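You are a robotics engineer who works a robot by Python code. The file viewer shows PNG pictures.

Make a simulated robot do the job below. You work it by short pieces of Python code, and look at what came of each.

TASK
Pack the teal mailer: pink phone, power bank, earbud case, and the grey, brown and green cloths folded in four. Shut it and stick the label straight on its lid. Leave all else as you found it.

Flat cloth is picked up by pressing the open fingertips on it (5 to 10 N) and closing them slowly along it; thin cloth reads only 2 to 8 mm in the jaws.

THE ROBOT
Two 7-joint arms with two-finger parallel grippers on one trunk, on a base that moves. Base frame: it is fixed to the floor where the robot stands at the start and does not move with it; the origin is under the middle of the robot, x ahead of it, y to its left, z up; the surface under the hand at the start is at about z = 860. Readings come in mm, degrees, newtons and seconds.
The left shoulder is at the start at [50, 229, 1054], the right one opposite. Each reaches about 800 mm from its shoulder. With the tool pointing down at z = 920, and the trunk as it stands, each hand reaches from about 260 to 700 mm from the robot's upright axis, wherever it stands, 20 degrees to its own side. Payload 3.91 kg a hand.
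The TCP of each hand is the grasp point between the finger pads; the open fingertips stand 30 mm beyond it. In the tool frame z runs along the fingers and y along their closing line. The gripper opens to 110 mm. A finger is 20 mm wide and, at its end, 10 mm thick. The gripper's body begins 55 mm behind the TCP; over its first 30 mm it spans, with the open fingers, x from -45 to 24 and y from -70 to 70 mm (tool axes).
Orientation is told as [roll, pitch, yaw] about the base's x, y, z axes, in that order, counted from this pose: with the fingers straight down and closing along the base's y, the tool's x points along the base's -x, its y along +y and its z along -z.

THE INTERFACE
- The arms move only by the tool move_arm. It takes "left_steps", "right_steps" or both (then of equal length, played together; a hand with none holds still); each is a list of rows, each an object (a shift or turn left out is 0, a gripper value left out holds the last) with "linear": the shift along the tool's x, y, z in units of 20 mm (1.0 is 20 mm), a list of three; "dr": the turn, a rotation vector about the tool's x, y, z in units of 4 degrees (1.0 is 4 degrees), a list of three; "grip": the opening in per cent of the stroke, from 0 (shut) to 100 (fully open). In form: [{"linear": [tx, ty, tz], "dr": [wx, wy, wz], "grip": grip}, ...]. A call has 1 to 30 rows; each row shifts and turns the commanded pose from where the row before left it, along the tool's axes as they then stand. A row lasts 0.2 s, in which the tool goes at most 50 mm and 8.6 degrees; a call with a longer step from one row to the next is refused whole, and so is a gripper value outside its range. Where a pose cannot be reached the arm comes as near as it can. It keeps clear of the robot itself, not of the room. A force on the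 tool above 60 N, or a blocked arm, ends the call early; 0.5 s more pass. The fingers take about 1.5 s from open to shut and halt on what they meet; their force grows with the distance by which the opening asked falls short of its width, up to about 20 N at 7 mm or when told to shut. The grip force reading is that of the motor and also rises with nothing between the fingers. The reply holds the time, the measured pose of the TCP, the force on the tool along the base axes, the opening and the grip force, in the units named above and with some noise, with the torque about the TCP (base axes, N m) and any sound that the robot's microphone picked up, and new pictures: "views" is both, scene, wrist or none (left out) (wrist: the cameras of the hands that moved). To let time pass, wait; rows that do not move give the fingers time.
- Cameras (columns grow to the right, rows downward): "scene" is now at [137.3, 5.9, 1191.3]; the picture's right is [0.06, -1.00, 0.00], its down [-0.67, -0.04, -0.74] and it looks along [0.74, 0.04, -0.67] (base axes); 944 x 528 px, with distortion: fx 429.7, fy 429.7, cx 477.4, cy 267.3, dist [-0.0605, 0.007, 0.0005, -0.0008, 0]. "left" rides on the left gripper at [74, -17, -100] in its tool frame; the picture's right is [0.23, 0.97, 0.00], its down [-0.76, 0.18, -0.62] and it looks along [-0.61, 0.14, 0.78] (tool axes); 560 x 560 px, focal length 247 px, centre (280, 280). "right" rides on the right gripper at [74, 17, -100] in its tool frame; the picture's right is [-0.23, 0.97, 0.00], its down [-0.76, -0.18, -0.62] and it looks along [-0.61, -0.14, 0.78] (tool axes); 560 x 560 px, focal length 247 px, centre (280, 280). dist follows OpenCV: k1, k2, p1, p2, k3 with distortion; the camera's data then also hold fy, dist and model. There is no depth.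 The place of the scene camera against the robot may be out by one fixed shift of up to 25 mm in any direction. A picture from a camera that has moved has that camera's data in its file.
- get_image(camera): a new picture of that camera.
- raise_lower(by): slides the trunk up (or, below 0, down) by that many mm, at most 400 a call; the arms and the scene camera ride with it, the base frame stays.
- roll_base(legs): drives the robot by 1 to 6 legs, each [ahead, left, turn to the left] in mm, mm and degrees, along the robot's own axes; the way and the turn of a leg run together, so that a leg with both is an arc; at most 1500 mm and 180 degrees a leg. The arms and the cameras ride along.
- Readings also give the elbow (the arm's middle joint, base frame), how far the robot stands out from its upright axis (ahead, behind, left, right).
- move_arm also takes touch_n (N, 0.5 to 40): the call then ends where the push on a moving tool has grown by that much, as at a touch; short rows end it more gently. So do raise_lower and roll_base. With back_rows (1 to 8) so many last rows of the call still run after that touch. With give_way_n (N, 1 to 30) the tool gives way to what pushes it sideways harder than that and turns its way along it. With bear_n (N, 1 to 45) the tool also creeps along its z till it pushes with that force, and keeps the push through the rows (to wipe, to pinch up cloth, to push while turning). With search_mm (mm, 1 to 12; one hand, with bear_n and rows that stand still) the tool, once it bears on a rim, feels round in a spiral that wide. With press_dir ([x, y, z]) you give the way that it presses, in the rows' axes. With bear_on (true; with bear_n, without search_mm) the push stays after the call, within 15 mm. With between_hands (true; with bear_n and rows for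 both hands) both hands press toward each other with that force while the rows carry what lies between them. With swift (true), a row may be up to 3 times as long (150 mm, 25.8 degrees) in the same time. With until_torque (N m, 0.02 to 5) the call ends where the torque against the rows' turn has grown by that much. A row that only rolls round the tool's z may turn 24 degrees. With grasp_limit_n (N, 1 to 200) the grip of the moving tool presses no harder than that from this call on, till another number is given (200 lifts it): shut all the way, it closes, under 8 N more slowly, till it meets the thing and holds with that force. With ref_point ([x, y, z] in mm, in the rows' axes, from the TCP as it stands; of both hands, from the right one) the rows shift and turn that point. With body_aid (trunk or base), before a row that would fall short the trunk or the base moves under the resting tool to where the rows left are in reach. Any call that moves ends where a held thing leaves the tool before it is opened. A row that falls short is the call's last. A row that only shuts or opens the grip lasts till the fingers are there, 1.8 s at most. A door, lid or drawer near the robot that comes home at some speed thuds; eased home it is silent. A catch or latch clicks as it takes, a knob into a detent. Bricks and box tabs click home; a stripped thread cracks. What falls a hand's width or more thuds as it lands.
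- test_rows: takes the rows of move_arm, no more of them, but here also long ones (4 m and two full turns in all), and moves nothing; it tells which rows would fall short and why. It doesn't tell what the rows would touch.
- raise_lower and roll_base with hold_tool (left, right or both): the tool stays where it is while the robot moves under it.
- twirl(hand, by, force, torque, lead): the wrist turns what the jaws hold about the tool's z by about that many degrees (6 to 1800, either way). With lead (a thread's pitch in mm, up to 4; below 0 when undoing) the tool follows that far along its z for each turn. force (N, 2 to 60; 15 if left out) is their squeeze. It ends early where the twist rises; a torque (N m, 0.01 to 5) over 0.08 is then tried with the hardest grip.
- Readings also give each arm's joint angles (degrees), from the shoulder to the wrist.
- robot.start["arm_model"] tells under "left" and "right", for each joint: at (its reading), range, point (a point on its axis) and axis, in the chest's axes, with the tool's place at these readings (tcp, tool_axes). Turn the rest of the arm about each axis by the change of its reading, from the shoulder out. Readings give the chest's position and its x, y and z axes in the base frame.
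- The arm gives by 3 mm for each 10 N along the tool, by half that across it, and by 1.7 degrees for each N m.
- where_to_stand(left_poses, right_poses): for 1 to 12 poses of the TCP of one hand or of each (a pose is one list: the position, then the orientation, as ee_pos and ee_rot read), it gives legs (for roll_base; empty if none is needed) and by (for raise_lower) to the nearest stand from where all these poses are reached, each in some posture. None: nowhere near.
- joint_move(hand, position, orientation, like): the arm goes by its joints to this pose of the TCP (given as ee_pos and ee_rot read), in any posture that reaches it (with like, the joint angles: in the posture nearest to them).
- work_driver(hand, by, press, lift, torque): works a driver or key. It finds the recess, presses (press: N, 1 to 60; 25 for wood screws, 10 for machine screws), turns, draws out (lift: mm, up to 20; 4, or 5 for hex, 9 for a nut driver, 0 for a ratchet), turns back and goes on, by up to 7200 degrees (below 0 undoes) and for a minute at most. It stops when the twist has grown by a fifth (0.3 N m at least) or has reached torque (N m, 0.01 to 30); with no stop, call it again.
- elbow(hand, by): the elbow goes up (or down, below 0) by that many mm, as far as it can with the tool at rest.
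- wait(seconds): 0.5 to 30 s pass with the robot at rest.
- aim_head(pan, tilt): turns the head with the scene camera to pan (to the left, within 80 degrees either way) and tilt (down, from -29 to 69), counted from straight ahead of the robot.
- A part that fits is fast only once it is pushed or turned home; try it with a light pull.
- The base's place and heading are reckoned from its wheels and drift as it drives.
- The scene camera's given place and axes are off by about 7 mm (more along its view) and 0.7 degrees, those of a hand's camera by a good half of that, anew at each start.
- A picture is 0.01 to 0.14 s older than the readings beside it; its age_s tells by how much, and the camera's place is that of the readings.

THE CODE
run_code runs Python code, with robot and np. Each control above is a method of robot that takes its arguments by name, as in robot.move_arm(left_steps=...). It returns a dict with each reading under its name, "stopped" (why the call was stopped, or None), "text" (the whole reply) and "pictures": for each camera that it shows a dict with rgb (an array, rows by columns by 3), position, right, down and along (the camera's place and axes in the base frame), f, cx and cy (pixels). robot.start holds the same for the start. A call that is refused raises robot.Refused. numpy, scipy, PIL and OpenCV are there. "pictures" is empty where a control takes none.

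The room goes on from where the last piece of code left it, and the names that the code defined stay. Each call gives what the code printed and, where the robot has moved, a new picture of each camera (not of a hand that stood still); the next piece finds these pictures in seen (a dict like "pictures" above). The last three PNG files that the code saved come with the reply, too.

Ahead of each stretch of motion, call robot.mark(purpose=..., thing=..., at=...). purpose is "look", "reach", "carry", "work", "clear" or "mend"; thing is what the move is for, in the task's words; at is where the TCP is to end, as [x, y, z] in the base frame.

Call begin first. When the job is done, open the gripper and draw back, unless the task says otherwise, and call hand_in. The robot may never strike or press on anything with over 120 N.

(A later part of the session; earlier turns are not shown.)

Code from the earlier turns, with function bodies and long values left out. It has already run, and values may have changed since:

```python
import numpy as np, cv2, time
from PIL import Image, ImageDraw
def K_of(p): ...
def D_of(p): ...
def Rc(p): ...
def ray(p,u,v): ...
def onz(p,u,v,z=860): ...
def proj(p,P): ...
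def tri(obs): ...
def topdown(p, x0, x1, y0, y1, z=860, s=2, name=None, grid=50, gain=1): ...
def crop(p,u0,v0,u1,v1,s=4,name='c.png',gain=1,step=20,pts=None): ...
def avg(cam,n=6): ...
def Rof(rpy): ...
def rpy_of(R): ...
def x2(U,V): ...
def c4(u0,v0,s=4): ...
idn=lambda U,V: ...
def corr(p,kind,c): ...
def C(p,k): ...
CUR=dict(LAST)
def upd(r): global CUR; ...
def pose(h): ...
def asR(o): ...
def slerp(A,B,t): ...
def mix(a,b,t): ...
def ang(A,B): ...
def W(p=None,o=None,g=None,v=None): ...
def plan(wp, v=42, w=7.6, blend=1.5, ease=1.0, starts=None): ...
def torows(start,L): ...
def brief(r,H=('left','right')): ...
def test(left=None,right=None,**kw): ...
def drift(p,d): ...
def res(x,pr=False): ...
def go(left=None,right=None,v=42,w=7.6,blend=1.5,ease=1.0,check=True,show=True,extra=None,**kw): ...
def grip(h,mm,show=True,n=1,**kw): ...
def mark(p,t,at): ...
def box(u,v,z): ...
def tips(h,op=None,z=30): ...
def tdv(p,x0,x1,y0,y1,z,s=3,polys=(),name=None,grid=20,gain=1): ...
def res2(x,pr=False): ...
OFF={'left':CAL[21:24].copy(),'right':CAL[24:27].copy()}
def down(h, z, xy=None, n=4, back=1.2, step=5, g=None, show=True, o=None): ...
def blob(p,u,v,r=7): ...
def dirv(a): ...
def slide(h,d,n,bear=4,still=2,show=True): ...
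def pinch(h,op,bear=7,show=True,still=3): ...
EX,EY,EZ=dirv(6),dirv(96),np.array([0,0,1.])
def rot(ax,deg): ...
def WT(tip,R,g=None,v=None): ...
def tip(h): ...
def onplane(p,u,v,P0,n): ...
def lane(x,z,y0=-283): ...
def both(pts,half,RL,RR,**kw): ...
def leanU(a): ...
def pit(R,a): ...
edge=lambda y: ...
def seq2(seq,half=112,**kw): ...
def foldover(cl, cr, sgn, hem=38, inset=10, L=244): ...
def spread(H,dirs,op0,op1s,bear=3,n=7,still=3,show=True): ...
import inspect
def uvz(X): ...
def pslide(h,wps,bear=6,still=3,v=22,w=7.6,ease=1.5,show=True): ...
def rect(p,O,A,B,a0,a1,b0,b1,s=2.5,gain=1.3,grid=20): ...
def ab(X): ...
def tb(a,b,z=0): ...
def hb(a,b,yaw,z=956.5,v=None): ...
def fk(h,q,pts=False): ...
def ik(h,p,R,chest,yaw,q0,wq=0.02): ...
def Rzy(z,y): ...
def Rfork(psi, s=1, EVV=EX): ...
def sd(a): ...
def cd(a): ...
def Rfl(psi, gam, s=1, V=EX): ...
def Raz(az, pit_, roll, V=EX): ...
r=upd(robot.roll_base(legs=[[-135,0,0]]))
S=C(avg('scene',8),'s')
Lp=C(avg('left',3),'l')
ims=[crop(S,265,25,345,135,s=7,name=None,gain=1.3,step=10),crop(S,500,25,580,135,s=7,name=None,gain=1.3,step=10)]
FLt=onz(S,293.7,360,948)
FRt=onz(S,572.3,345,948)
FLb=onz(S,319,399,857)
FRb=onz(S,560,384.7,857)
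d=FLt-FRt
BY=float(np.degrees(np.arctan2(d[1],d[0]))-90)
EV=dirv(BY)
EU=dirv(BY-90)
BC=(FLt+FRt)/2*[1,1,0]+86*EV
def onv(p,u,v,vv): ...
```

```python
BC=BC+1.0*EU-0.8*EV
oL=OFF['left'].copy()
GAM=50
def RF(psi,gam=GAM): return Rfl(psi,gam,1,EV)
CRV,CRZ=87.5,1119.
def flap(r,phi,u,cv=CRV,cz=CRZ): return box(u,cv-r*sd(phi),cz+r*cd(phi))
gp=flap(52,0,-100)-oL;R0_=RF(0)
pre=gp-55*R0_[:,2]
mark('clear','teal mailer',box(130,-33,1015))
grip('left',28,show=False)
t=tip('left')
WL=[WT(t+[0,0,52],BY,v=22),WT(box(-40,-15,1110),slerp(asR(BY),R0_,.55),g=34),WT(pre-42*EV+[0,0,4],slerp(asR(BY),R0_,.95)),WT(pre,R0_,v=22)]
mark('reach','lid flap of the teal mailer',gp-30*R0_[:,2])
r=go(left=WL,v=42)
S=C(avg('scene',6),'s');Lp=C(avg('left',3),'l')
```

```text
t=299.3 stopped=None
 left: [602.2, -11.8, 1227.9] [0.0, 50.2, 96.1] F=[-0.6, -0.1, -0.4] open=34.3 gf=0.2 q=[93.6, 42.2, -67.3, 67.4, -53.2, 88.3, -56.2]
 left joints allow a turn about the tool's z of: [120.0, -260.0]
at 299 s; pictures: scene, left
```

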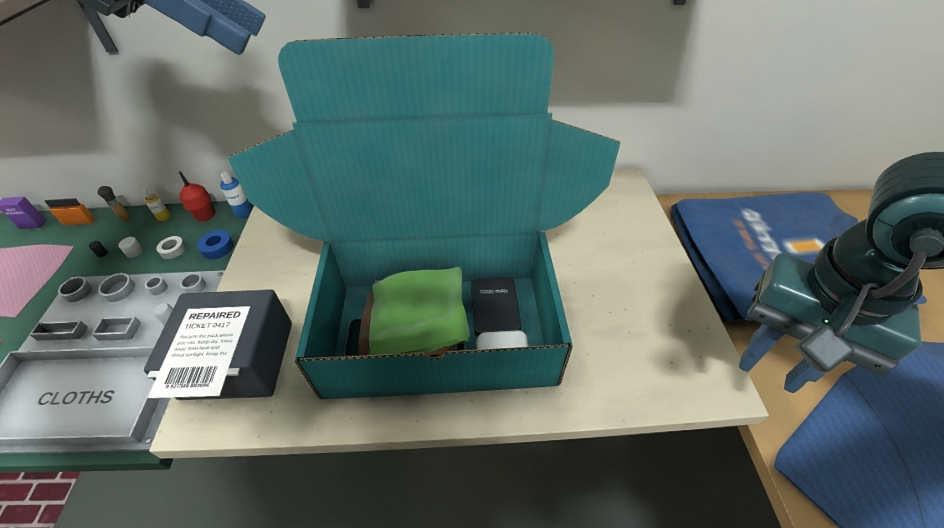

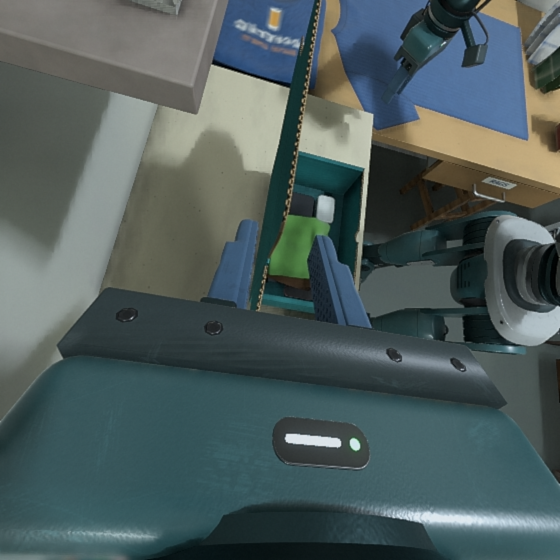

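```python
SB1=S;LB1_=Lp
crop(Lp,220,100,380,330,s=5,name='a.png',gain=1.3,step=10)
for q in [(288,205),(297,150),(307,75),(316,10)]: print(uvz(onz(Lp,*q,1197)))
print(uvz(tip('left')+oL))
WL=[WT(gp,R0_)]+[WT(flap(52,a,-100)-oL,RF(a)) for a in range(10,101,10)]+[WT(flap(52,140,-100)-oL,RF(100))]
print(test(left=WL)['text'])
```

```text
[-110.5   86.2 1197. ]
[ -66.6   85.6 1197. ]
[   1.6   86.5 1197. ]
[  70.8   87.1 1197. ]
[-141.7   87.9 1206.4]
every row is in reach
at 299 s; pictures: scene, a.png
```

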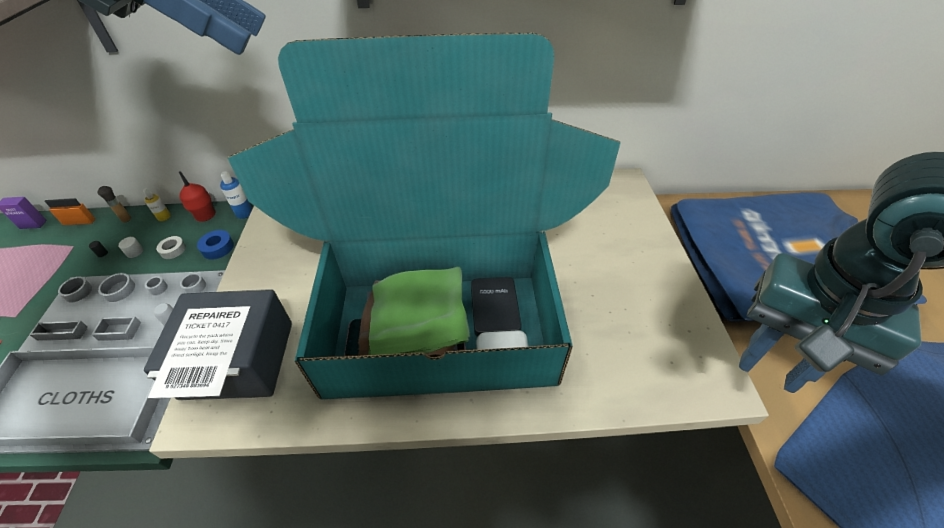

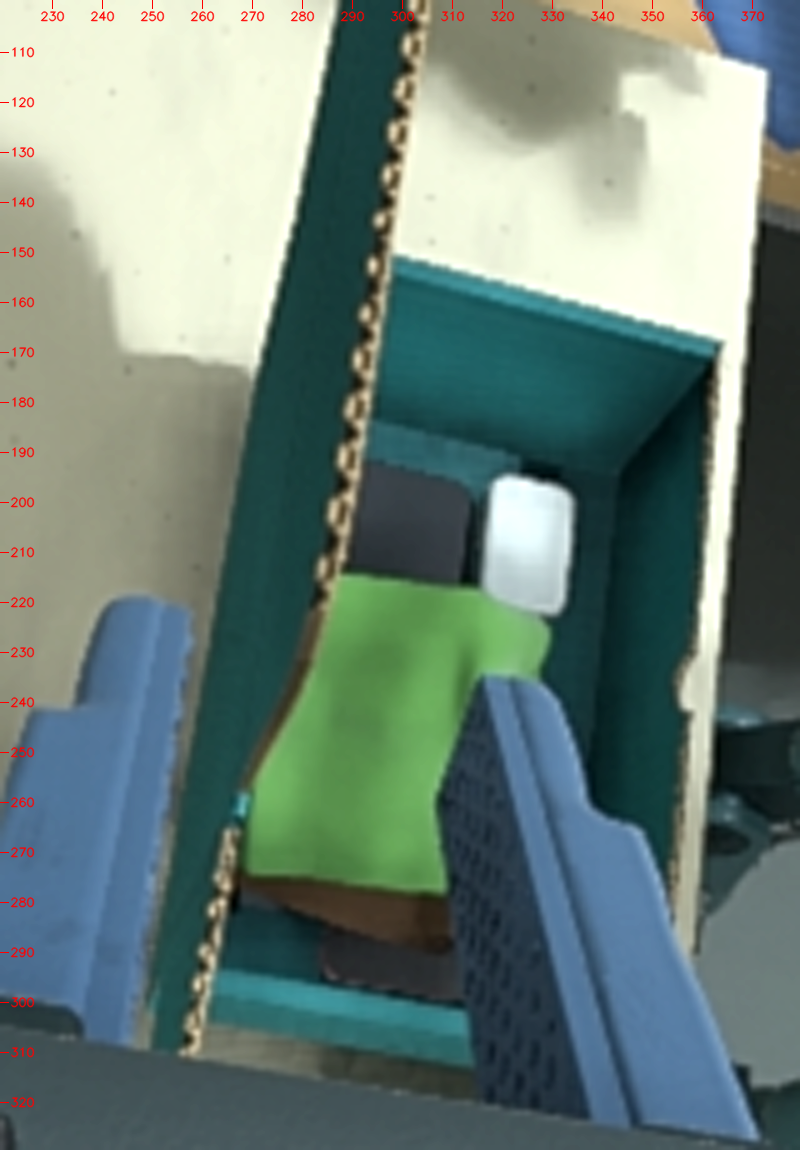

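```python
CRV=86.5
gp=flap(52,0,-100,CRV)-oL
r=go(left=[WT(gp,R0_,g=20)],v=18,show=False)
r=grip('left',5.5);F0=np.array(r['left_force']);M0=np.array(r['left_torque']);print(M0)
mark('work','lid flap of the teal mailer',flap(52,100,-100,CRV)-30*RF(100)[:,2])
WL=[WT(flap(52,a,-100,CRV)-oL,RF(a)) for a in range(10,101,10)]
r=go(left=WL,w=6.5,blend=.5,ease=1.5);print(r['left_torque'],r['left_elbow'])
S=C(avg('scene',4),'s');Lp=C(avg('left',2),'l')
```

```text
t=301.2 stopped=None
 left: [604.9, -53.1, 1192.4] [0.0, 50.1, 96.6] F=[-0.2, -0.1, -0.4] open=6.5 gf=0.1 q=[89.5, 40.9, -68.4, 73.6, -55.5, 80.7, -53.5]
 left joints allow a turn about the tool's z of: [120.0, -260.0]
[-0.03 -0.02  0.03]
t=305.0 stopped=None
 left: [534.0, -61.5, 1110.8] [-96.4, -8.1, 46.8] F=[-1.3, 0.7, 2.6] open=6.8 gf=1.4 q=[31.7, 62.4, -45.5, 121.5, -144.7, -3.1, -68.5]
 left joints allow a turn about the tool's z of: [120.0, -280.0]
[-0.03, 0.01, 0.02] [166.1, 259.1, 1080.0]
at 305 s; pictures: scene, left
```

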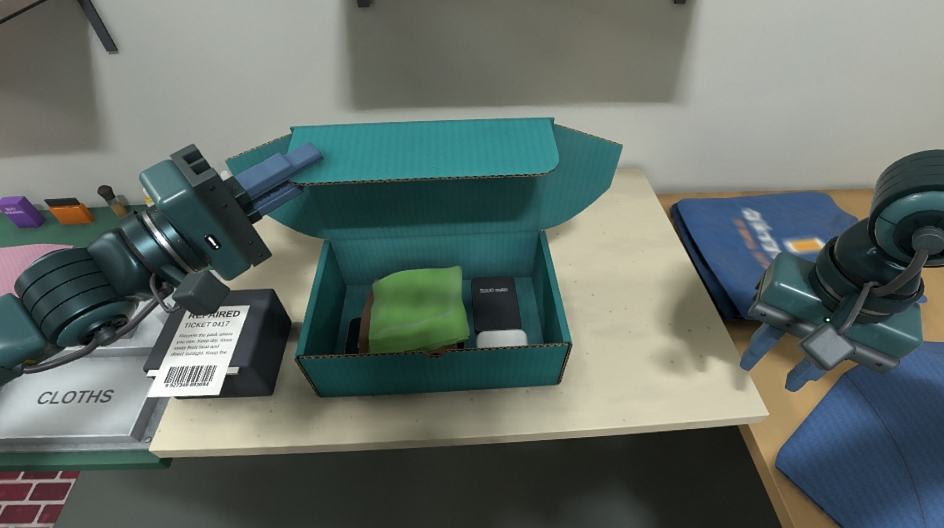

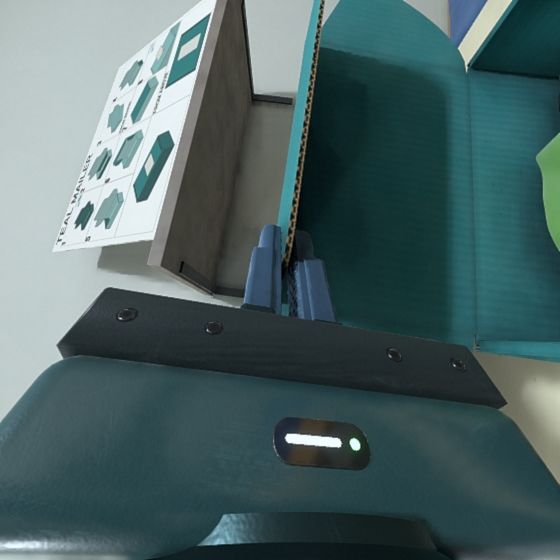

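```python
HV,HZ,LL,FL_=86.5,951.,168.,78.
def lidpt(u,s,th,w=0): return box(u,HV-s*sd(th)-w*cd(th),HZ+s*cd(th)-w*sd(th))
def flappt(u,r,th,ph): return lidpt(u,LL,th)+r*(-EV*sd(th+ph)+EZ*cd(th+ph))
def wingpt(sg,w,s,th,al): return lidpt(sg*(132+w*cd(al)),s,th,w*sd(al))
def model(th,ph,aL,aR):
    P=[[lidpt(u,s,th) for u,s in [(-132,0),(-132,LL),(132,LL),(132,0)]]]
    P.append([flappt(u,r,th,ph) for u,r in [(-127,0),(-127,58),(-121,72),(-107,FL_),(107,FL_),(121,72),(127,58),(127,0)]])
    for sg,al in ((-1,aL),(1,aR)): P.append([wingpt(sg,w,s,th,al) for w,s in [(0,0),(30,8),(48,24),(82,70),(82,130),(0,158)]])
    P.append([box(u,v,948) for u,v in [(-144,-86),(144,-86),(144,86),(-144,86)]])
    return P
def overlay(p,th,ph,aL,aR,u0=200,v0=20,u1=650,v1=410,s=3,name='a.png',gain=1.3):
    im=crop(p,u0,v0,u1,v1,s=s,name=None,gain=gain,step=40)
    for Q in model(th,ph,aL,aR):
        uv=(proj(p,Q)-[u0,v0]+.5)*s;cv2.polylines(im,[(uv*16).astype(np.int32)],True,(255,255,0),1,cv2.LINE_AA,4)
    if name: Image.fromarray(im).save(name)
    return im
def fitline(p,fun,q,rng):
    # angle at which the 3D segment fun(a) passes through pixel q
    best=None
    for a in np.arange(*rng,.25):
        A,B=proj(p,fun(a));d=B-A;t=np.clip((np.array(q)-A)@d/(d@d),0,1);e=np.linalg.norm(A+t*d-q)
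        if best is None or e<best[0]: best=(round(e,2),a)
    return best
def lidang(p,q,rng=(-20,92)): return fitline(p,lambda a:[lidpt(-132,LL,a),lidpt(132,LL,a)],q,rng)
def flapang(p,q,th,rng=(0,150)): return fitline(p,lambda a:[flappt(-107,FL_,th,a),flappt(107,FL_,th,a)],q,rng)
print('before',lidang(SB1,(420,116.5)),flapang(SB1,(420,34),0,(-10,20)))
th=lidang(S,(420,122))[1];print('held',th,flapang(S,(420,179.5),th))
r=grip('left',64);print(r['left_torque'])
time.sleep(1.5)
S=C(avg('scene',4),'s');Lp=C(avg('left',2),'l')
overlay(S,0,70,0,0)
```

```text
before (np.float64(0.03), np.float64(-0.75)) (np.float64(0.01), np.float64(-7.25))
held 3.75 (np.float64(0.05), np.float64(97.0))
t=306.2 stopped=None
 left: [535.6, -60.9, 1109.2] [-96.4, -8.0, 46.7] F=[-0.6, 0.0, 1.0] open=65.0 gf=0.8 q=[32.3, 62.4, -46.3, 121.1, -144.5, -3.7, -68.5]
 left joints allow a turn about the tool's z of: [120.0, -280.0]
[-0.06, -0.01, 0.09]
at 306 s; pictures: scene, left, a.png
```

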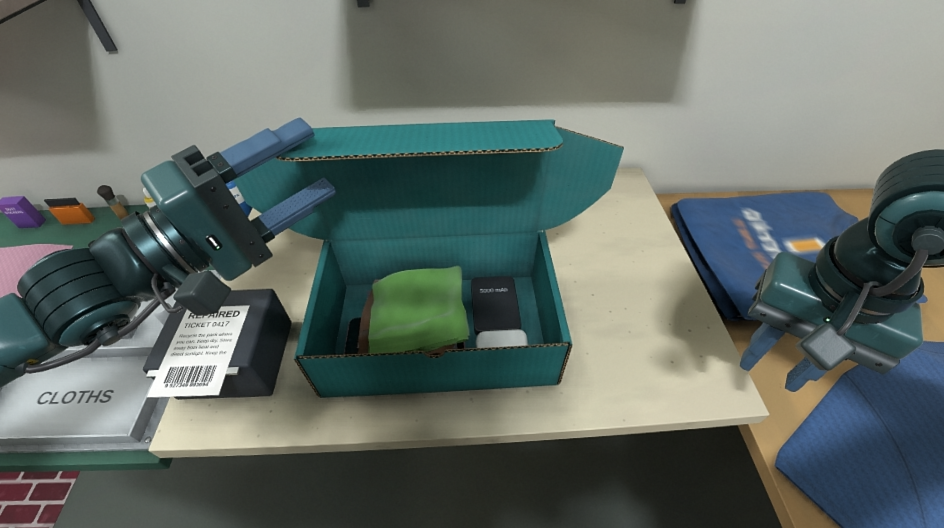

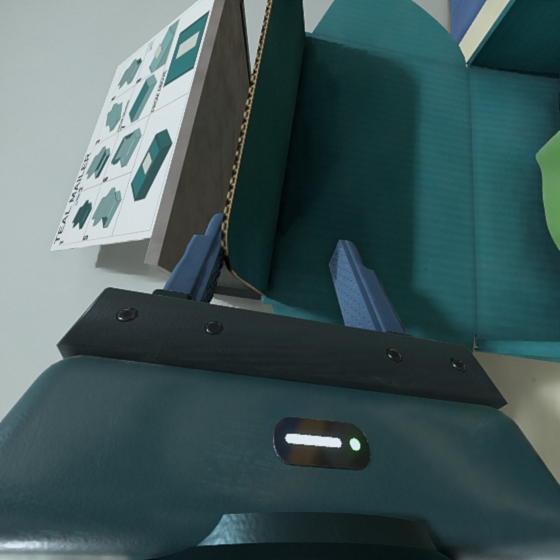

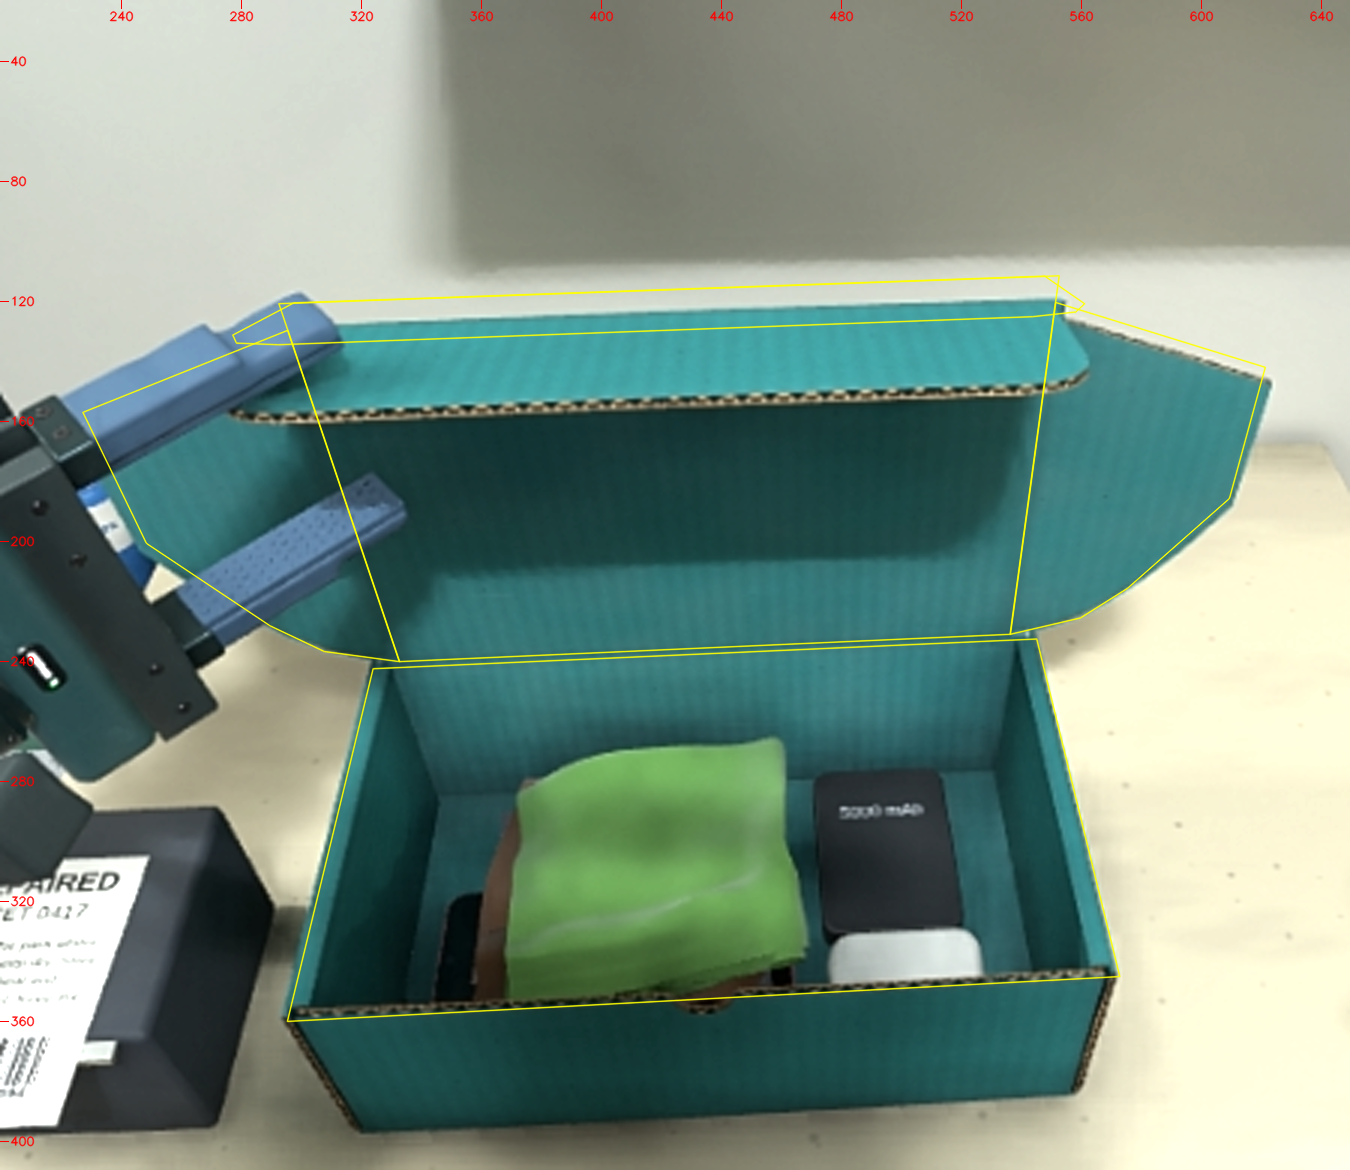

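```python
oR=OFF['right'].copy();OO={'left':oL,'right':oR};SG={'left':-1,'right':1}
def lidax(th): return (-EV*sd(th)+EZ*cd(th)),(-EV*cd(th)-EZ*sd(th))
def Rwing(h,psi,th,p=20):
    Sx_,Wd=lidax(th);e=cd(psi)*SG[h]*EU+sd(psi)*Wd;z=-(e*cd(p)+Sx_*sd(p));x=Sx_*cd(p)-e*sd(p);return np.stack([x,np.cross(z,x),z],1)
def handdist(tipP,R,g,h,pts):
    L=(np.array(pts)-(tipP-30*R[:,2]))@R;cy=-17 if h=='left' else 17
    B={'f+':([-10,g/2,5],[10,g/2+10,30]),'f-':([-10,-g/2-10,5],[10,-g/2,30]),'F+':([-10,g/2,-55],[10,g/2+18,5]),'F-':([-10,-g/2-18,-55],[10,-g/2,5]),
       'body':([-45,-62,-135],[26,62,-55]),'cam':([50,cy-22,-128],[100,cy+22,-85]),'wrist':([-48,-50,-240],[48,50,-135])}
    return {k:round(float(np.linalg.norm(np.maximum(np.maximum(np.array(a)-L,L-np.array(b)),0),axis=1).min()),1) for k,(a,b) in B.items()}
def flappts(th,ph): return [flappt(u,r,th,ph) for u in np.linspace(-127,127,52) for r in np.linspace(0,78,16) if not(abs(u)>107 and r>58 and np.hypot(abs(u)-107,r-58)>20.5)]
def rimpts(): return [box(u,v,950) for u in(-144,-134,134,144) for v in np.linspace(-86,86,40)]+[box(u,-86,950) for u in np.linspace(-144,144,60)]
def disppts(): return [tb(a,b,931) for a in np.linspace(27,167,15) for b in np.linspace(-130,-10,13)]
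WC,SC=38.6,127.
def pushpose(h,al,th,psi,g,thR=0,p=20):
    # outer finger's upper tip corner on the wing's outer face
    R=Rwing(h,psi,thR,p);Sx_,Wd=lidax(th);X=SG[h]*EU;No=sd(al)*X-cd(al)*Wd
    Cc=wingpt(SG[h],WC,SC,th,al)+1.5*No;yo=R[:,1]*np.sign(R[:,1]@(sd(psi)*X-cd(psi)*lidax(thR)[1]))
    return Cc-10*R[:,0]-g/2*yo,R
for h in ('left','right'):
    for al,th,psi,g in [(68,3,68,5),(95,3,48,42),(95,30,48,42),(95,56,48,42),(95,56,35,46)]:
        t,R=pushpose(h,al,th,psi,g,3)
        print(h,al,th,psi,uvz(t),'flap',min(handdist(t,R,g,h,flappts(th,62)).items(),key=lambda k:k[1]),'rim',min(handdist(t,R,g,h,rimpts()).values()),'disp',min(handdist(t,R,g,h,disppts()).values()))
def wingapproach(h,th):
    R=Rwing(h,10,th);t=wingpt(SG[h],42,118,th,0)-OO[h];return t-66*R[:,2]+11*lidax(th)[1]*-1,t,R
pL,tL,RL_=wingapproach('left',2);pR,tR,RR_=wingapproach('right',2)
Rn=pose('left')[1];t0=tip('left')
WL=[WT(t0-55*Rn[:,2],Rn,v=25),WT((t0-55*Rn[:,2]+pL)/2-25*EU,slerp(Rn,RL_,.55),g=36),WT(pL,RL_)]
Rr=pose('right')[1];tr=tip('right')
WR=[WT(tr+[10,10,30],slerp(Rr,RR_,.15)),WT((tr+pR)/2+[0,0,25],slerp(Rr,RR_,.6),g=36),WT(pR,RR_)]
print(uvz(pL),uvz(pR),ang(Rn,RL_),ang(Rr,RR_))
print(test(left=WL,right=WR)['text'])
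seqs={}
for h,Wp in (('left',WL),('right',WR)):
    seqs[h]=Wp+[WT(wingpt(SG[h],42,118,2,a)-OO[h],Rwing(h,max(a,10),2)) for a in (0,20,45,68)]+[WT(*pushpose(h,95,th,48,42,3)) for th in (3,30,56)]
    print(h,test(**{h:seqs[h]})['text'])
```

```text
left 68 3 68 [-146.8   41.1 1066.4] flap ('f+', 55.7) rim 97.5 disp 118.0
left 95 3 48 [-116.8   25.2 1065.6] flap ('f-', 52.3) rim 96.5 disp 118.5
left 95 30 48 [-116.8  -26.5 1031.4] flap ('F+', 40.5) rim 71.5 disp 84.4
left 95 56 48 [-116.8  -56.4  979.8] flap ('F+', 7.0) rim 20.4 disp 32.9
left 95 56 35 [-119.7  -60.6  979.6] flap ('F+', 13.2) rim 18.8 disp 32.7
right 68 3 68 [ 146.8   41.1 1066.4] flap ('f-', 55.7) rim 97.5 disp 346.4
right 95 3 48 [ 116.8   25.2 1065.6] flap ('f+', 52.3) rim 96.5 disp 321.7
right 95 30 48 [ 116.8  -26.5 1031.4] flap ('F-', 40.5) rim 71.5 disp 310.5
right 95 56 48 [116.8 -56.4 979.8] flap ('F-', 7.0) rim 20.4 disp 298.3
right 95 56 35 [119.7 -60.6 979.6] flap ('F-', 13.2) rim 18.8 disp 304.7
[-233.8   81.5 1093.8] [ 234.    82.3 1089.6] 98.4314056387109 91.0493228638427
left hand would fall short: row 10, 11, 12, 13, 14, 16 (row 10: joint 3, 5 at its end (1 is at the shoulder); short by 6.0 mm and 4.0 degrees; another posture of the arm reaches the last pose; with body_aid the robot looks for a place from which the rows are in reach)
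left left hand would fall short: row 5, 6, 7, 8 (row 5: joint 3, 5 at its end (1 is at the shoulder); short by 11.0 mm and 7.0 degrees; another posture of the arm reaches the last pose; with body_aid the robot looks for a place from which the rows are in reach)
right every row is in reach
at 306 s; pictures: scene
```

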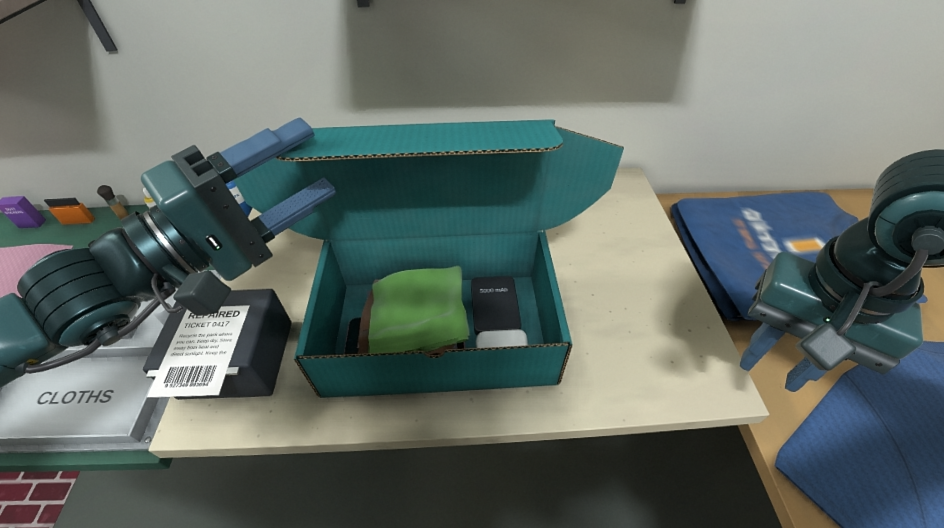

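```python
t1=t0-52*Rn[:,2];print(uvz(t1))
cands={}
for nm,Rm,dp in [('a',RF(65),-25*EU+[0,0,5]),('b',Rwing('left',45,2,35),-40*EU),('c',slerp(RF(60),Rwing('left',35,2,35),.5),-35*EU),('d',RF(45,55),-40*EU)]:
    WL=[WT(t1,slerp(Rn,Rm,.12),v=25),WT(t1+dp-25*EU+15*EV,Rm,g=36),WT(pL,RL_)]
    cands[nm]=WL
    print(nm,round(ang(Rn,Rm)+ang(Rm,RL_)),test(left=WL)['text'][:150],'|',test(left=WL+seqs['left'][3:])['text'][:200])
```

```text
[-138.9    2.1 1106.8]
a 100 left hand would fall short: row 7, 8, 9, 10, 11, 12, 13, 14, 15, 16 (row 7: joint 3, 5 at its end (1 is at the shoulder); short by 12.0 mm and 7.0 deg | left hand would fall short: row 4, 5, 6, 7, 8 (row 4: joint 3, 5 at its end (1 is at the shoulder); short by 22.0 mm and 14.0 degrees; another posture of the arm reaches the last pose; with body_aid t
b 142 every row is in reach | every row is in reach
c 104 every row is in reach | every row is in reach
d 101 left hand would fall short: row 7, 8, 9, 10, 11 (row 7: joint 3, 5 at its end (1 is at the shoulder); short by 11.0 mm and 7.0 degrees; another postur | left hand would fall short: row 4, 5, 6, 7, 8 (row 4: joint 3, 5 at its end (1 is at the shoulder); short by 22.0 mm and 14.0 degrees; another posture of the arm reaches the last pose; with body_aid t
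at 306 s; pictures: scene
```

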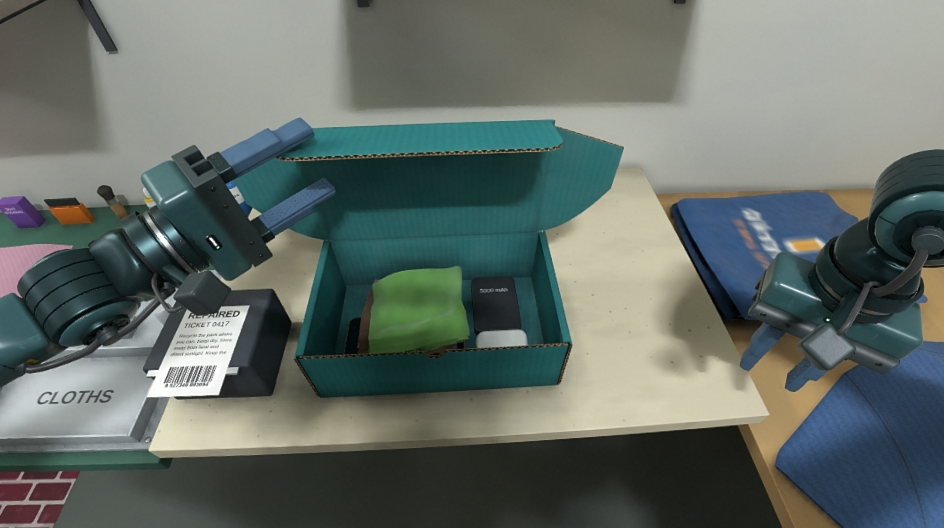

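```python
def wingpts(sg,th,al):
    return [wingpt(sg,w,s,th,al) for w in np.linspace(0,82,12) for s in np.linspace(np.interp(w,[0,30,48,82],[0,8,24,70]),158-w*.34,16)]
def lidpts(th): return [lidpt(u,s,th) for u in np.linspace(-132,132,34) for s in np.linspace(0,168,22)]
def clearance(h,Wp,pts,g0,skip=0,**kw):
    P,st=plan({h:Wp},**kw);out=[]
    for q,Q,g in P[h][skip:]: out.append(min(handdist(q+30*Q[:,2]+OO[h],Q,g or g0,h,pts).values()))
    return out
Rm=slerp(RF(60),Rwing('left',35,2,35),.5)
WL=[WT(t1,slerp(Rn,Rm,.12),v=25),WT(box(-235,20,1107),Rm,g=36),WT(pL,RL_)]
WR=[WT(tr+[10,10,30],slerp(Rr,RR_,.15)),WT(box(270,10,1060),slerp(Rr,RR_,.7),g=36),WT(pR,RR_)]
print(clearance('left',WL,wingpts(-1,4,0),64));print(clearance('right',WR,wingpts(1,4,0),34))
print(test(left=WL+seqs['left'][3:],right=WR+seqs['right'][3:])['text'])
```

```text
[40.5, 54.7, 64.1, 63.9, 60.9, 58.5, 56.6, 55.3, 54.2, 53.9, 51.1, 44.7, 35.9, 30.6, 28.2, 24.3]
[172.3, 169.9, 161.5, 147.0, 132.9, 121.7, 104.4, 82.3, 61.6, 43.7, 33.4, 31.3, 24.3]
left hand would fall short: row 4, 5, 6, 7, 8, 9 (row 4: joint 3, 5 at its end (1 is at the shoulder); short by 16.0 mm and 9.0 degrees; another posture of the arm reaches the last pose; with body_aid the robot looks for a place from which the rows are in reach)
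at 306 s; pictures: scene
```

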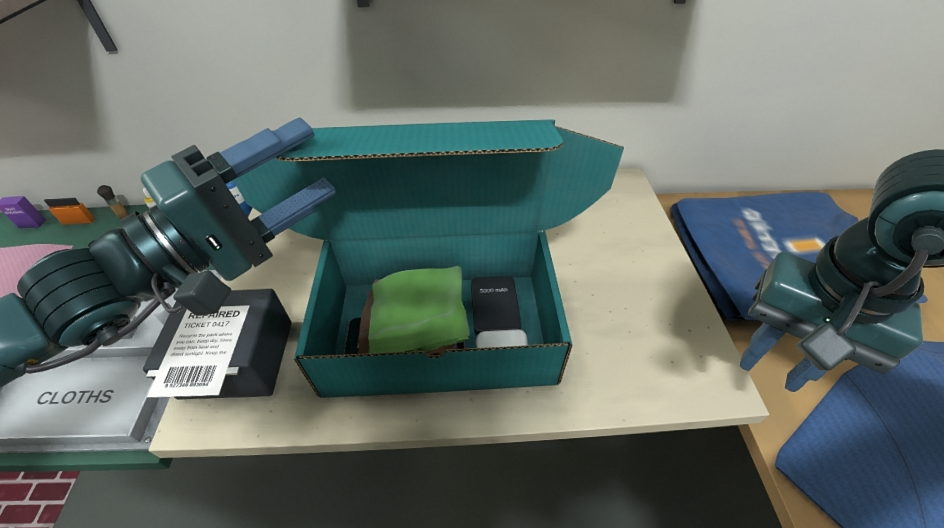

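```python
Rm=slerp(RF(60),Rwing('left',45,2,36),.65)
WL=[WT(t1,slerp(Rn,Rm,.2),v=25),WT(box(-215,12,1105),Rm,g=36),WT(box(-240,55,1098),slerp(Rm,RL_,.7)),WT(pL,RL_)]
WR=[WT(tr+[10,10,30],slerp(Rr,RR_,.15)),WT(box(290,-10,1045),slerp(Rr,RR_,.65),g=36),WT(box(250,55,1085),slerp(Rr,RR_,.92)),WT(pR,RR_)]
print(ang(Rn,Rm)+ang(Rm,RL_),min(clearance('left',WL,wingpts(-1,4,0),64)),min(clearance('right',WR,wingpts(1,4,0),34)))
tt=test(left=WL+seqs['left'][3:],right=WR+seqs['right'][3:])['text'];print(tt)
if tt.startswith('every'):
    mark('reach','lid wings of the teal mailer',tL-30*RL_[:,2])
    r=go(left=WL,right=WR,v=38)
    S=C(avg('scene',6),'s');Lp=C(avg('left',3),'l');Rp=C(avg('right',3),'r')
    overlay(S,3,62,0,0)
```

```text
114.00085856111698 24.3 24.3
every row is in reach
t=310.2 stopped=None
 left: [580.5, 84.1, 1103.0] [-5.0, 70.2, 101.4] F=[-0.1, -0.1, -0.3] open=35.9 gf=0.1 q=[48.5, 49.6, -25.7, 74.3, -58.1, 83.2, -69.0]
 right: [638.8, -436.0, 1100.0] [5.7, 70.3, -88.2] F=[-0.7, -1.5, 0.6] open=37.2 gf=0.1 q=[85.8, 59.8, -91.3, 76.7, -20.3, 62.8, -87.9]
 left joints allow a turn about the tool's z of: [110.0, -260.0]
 right joints allow a turn about the tool's z of: [280.0, -90.0]
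at 310 s; pictures: scene, right, left, a.png
```

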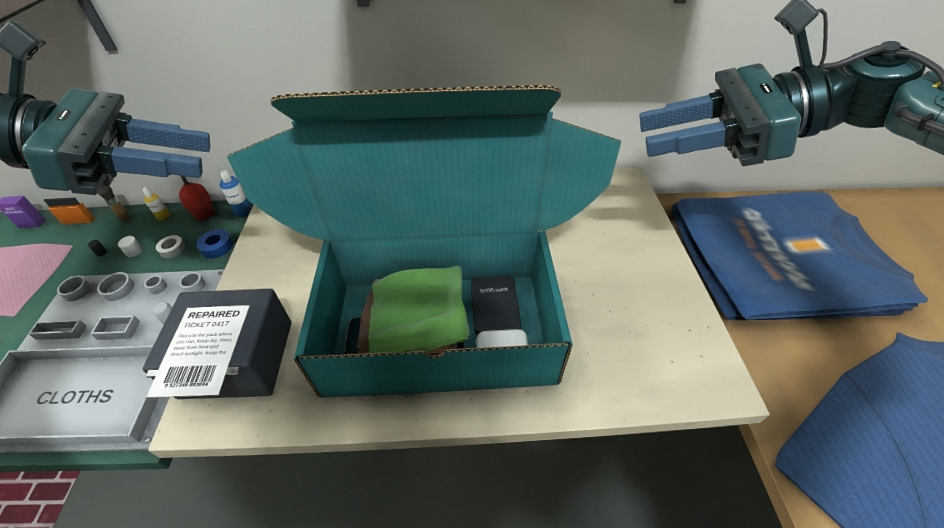

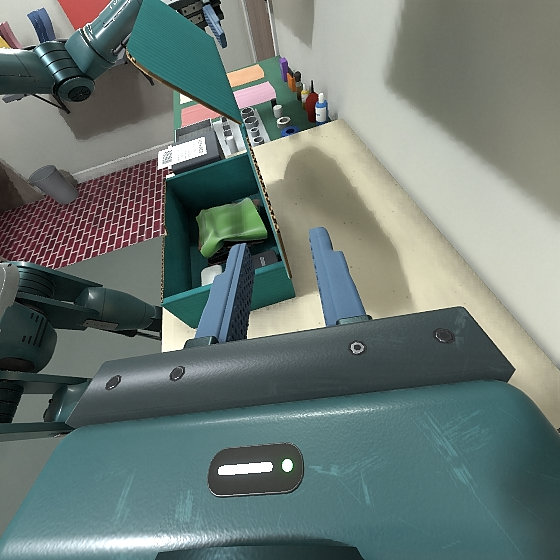

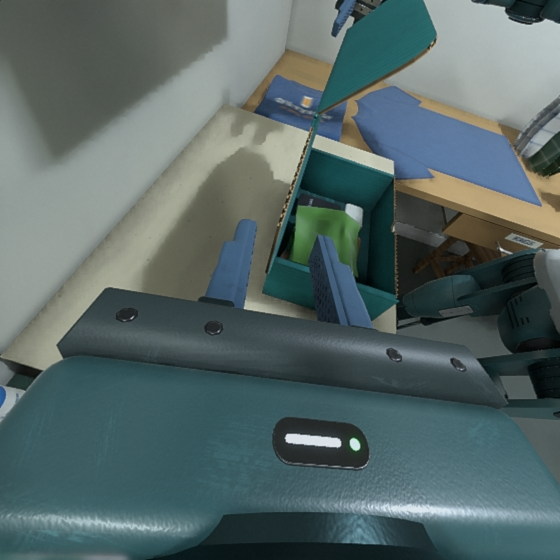

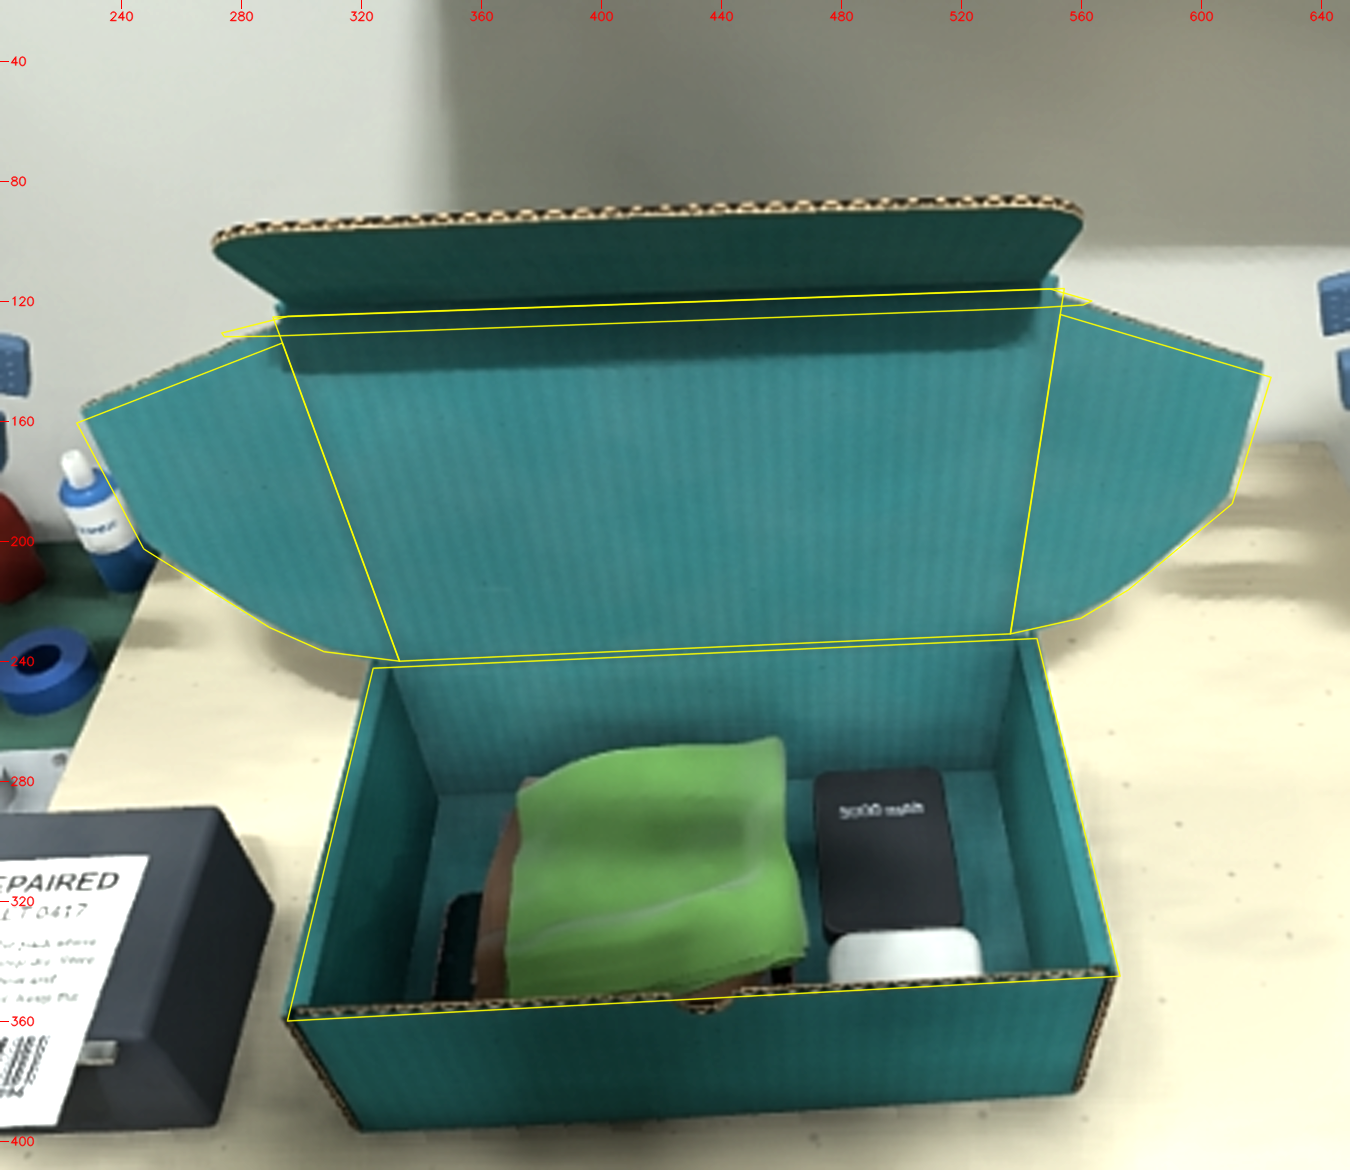

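```python
SW=S;LW=Lp;RW=Rp
a=overlay(Lp,-1,50,0,0,220,60,440,330,s=3,name=None);b=overlay(Rp,-1,50,0,0,130,60,350,330,s=3,name=None,gain=1.1)
Image.fromarray(np.hstack([a,b])).save('a.png')
im=crop(S,130,90,330,260,s=4,name=None,gain=1.3);im2=crop(S,530,80,730,250,s=4,name=None,gain=1.3)
def fingeroutline(h,p,im,u0,v0,s):
    P,R=pose(h);P=P+OO[h];g=CUR[h+'_opening']
    for sg in (1,-1):
        Q=[P+R@np.array([x,sg*y,30]) for x,y in [(-10,g/2),(10,g/2),(10,g/2+10),(-10,g/2+10)]]
        uv=(proj(p,Q)-[u0,v0]+.5)*s;cv2.polylines(im,[(uv*16).astype(np.int32)],True,(255,255,0),1,cv2.LINE_AA,4)
fingeroutline('left',S,im,130,90,4);fingeroutline('right',S,im2,530,80,4)
Image.fromarray(np.hstack([im,im2])).save('b.png')
```

```text
at 310 s; pictures: a.png, b.png
```

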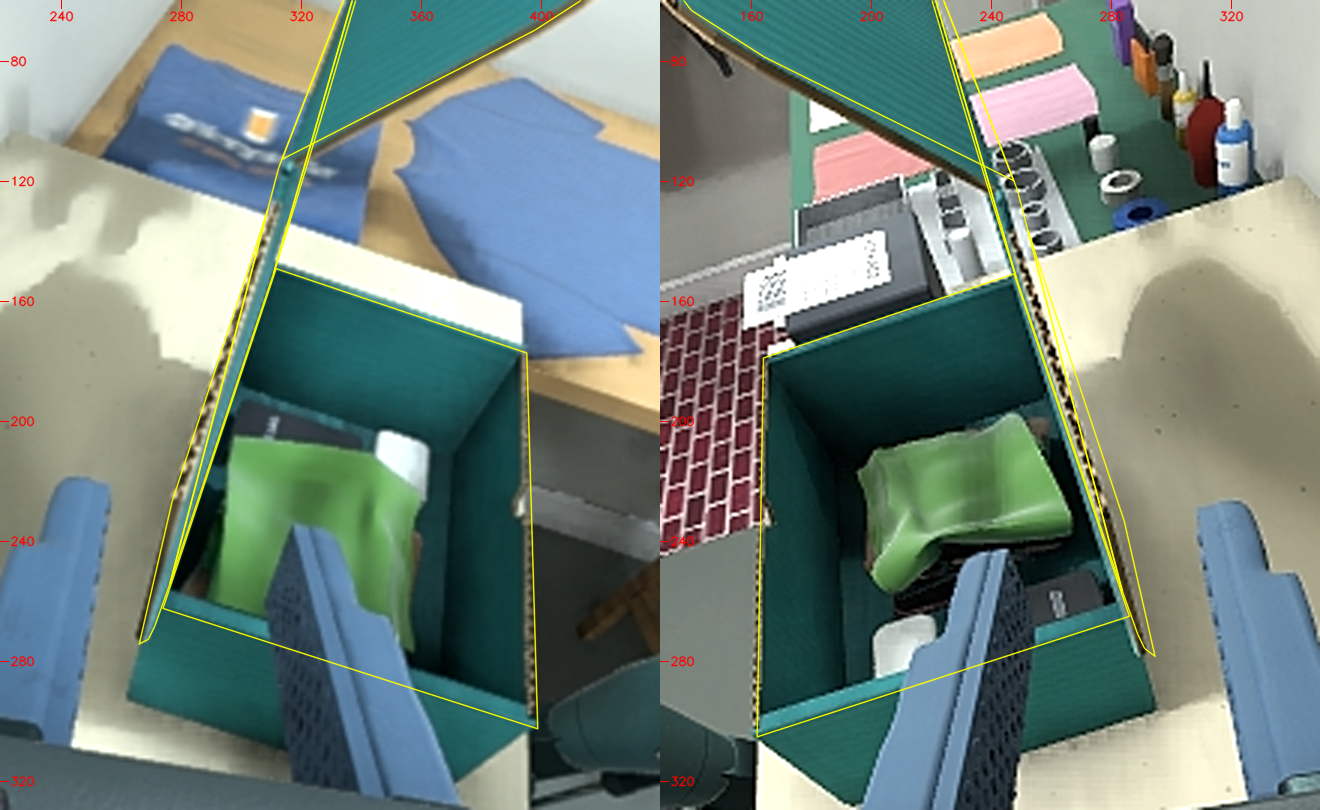

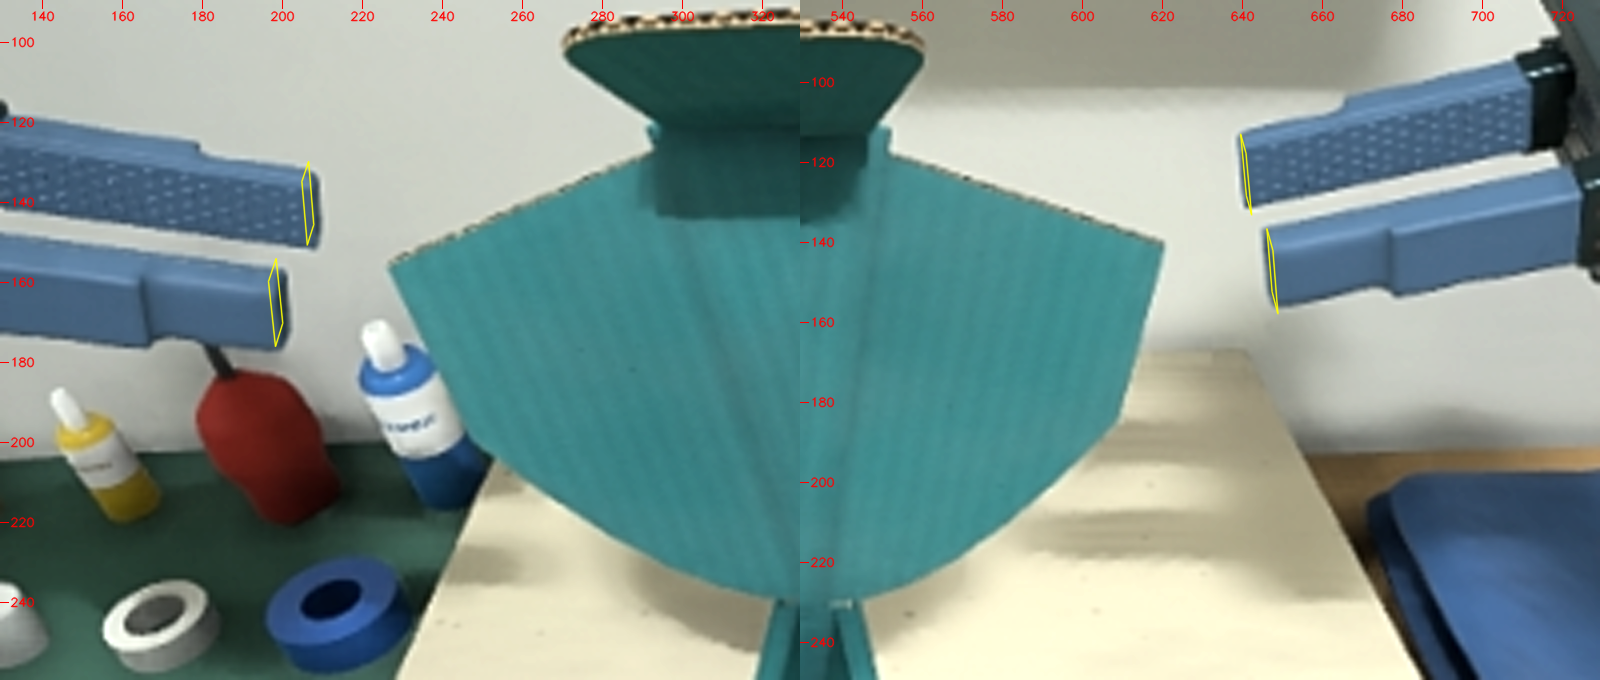

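```python
print(onv(S,226.5,156,88.5),onv(S,620.5,140.5,88.5),onv(S,291.3,121.5,89),onv(S,551.5,111.5,89))
OO['left']=oL+2.5*EU;OO['right']=oR-0.7*EU+1.5*EV
HV=87.3;TH0=-0.5
def both_(f): return {h:f(h) for h in ('left','right')}
ins=both_(lambda h:[WT(wingpt(SG[h],42,118,TH0,3)-OO[h],Rwing(h,10,TH0),g=24)])
mark('reach','lid wings of the teal mailer',ins['left'][0]['p'])
r=go(**ins,v=20,show=False)
r=grip('both',5.5);FW0={h:np.array(r[h+'_force']) for h in SG}
arc=both_(lambda h:[WT(wingpt(SG[h],42,118,TH0,a-3)-OO[h],Rwing(h,a,TH0)) for a in (20,30,40,50,60,70)])
mark('work','lid wings of the teal mailer',arc['left'][-1]['p'])
r=go(**arc,w=6,blend=.5,ease=1.5)
S=C(avg('scene',4),'s');Lp=C(avg('left',2),'l');Rp=C(avg('right',2),'r')
overlay(S,0,50,65,65)
```

```text
[-215.4   88.5 1080.5] [ 213.7   88.5 1081.1] [-134.4   89.  1116.4] [ 131.6   89.  1117.2]
t=315.0 stopped=None
 left: [591.6, 27.1, 1081.3] [1.4, 70.0, 107.7] F=[0.7, 0.6, -0.8] open=6.0 gf=0.0 q=[47.0, 45.5, -28.9, 79.2, -61.7, 76.3, -64.3]
 right: [635.9, -375.1, 1076.8] [-1.0, 69.8, -94.5] F=[-0.7, -1.8, 1.0] open=5.2 gf=1.0 q=[83.4, 54.7, -91.6, 80.6, -22.2, 54.3, -84.2]
 left joints allow a turn about the tool's z of: [110.0, -250.0]
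 right joints allow a turn about the tool's z of: [280.0, -100.0]
t=318.0 stopped=None
 left: [537.0, -23.5, 1083.1] [0.9, 69.7, 167.5] F=[-0.5, 1.7, -0.3] open=5.2 gf=1.1 q=[24.5, 48.0, -27.8, 134.4, -158.1, 60.2, 39.0]
 right: [571.4, -338.2, 1078.4] [-0.3, 69.7, -154.1] F=[-0.3, -0.7, 2.3] open=5.7 gf=2.1 q=[119.6, 46.9, -137.9, 133.1, 0.5, -52.6, -65.0]
 left joints allow a turn about the tool's z of: [230.0, -130.0]
 right joints allow a turn about the tool's z of: [360.0, -110.0]
at 318 s; pictures: scene, right, left, a.png
```

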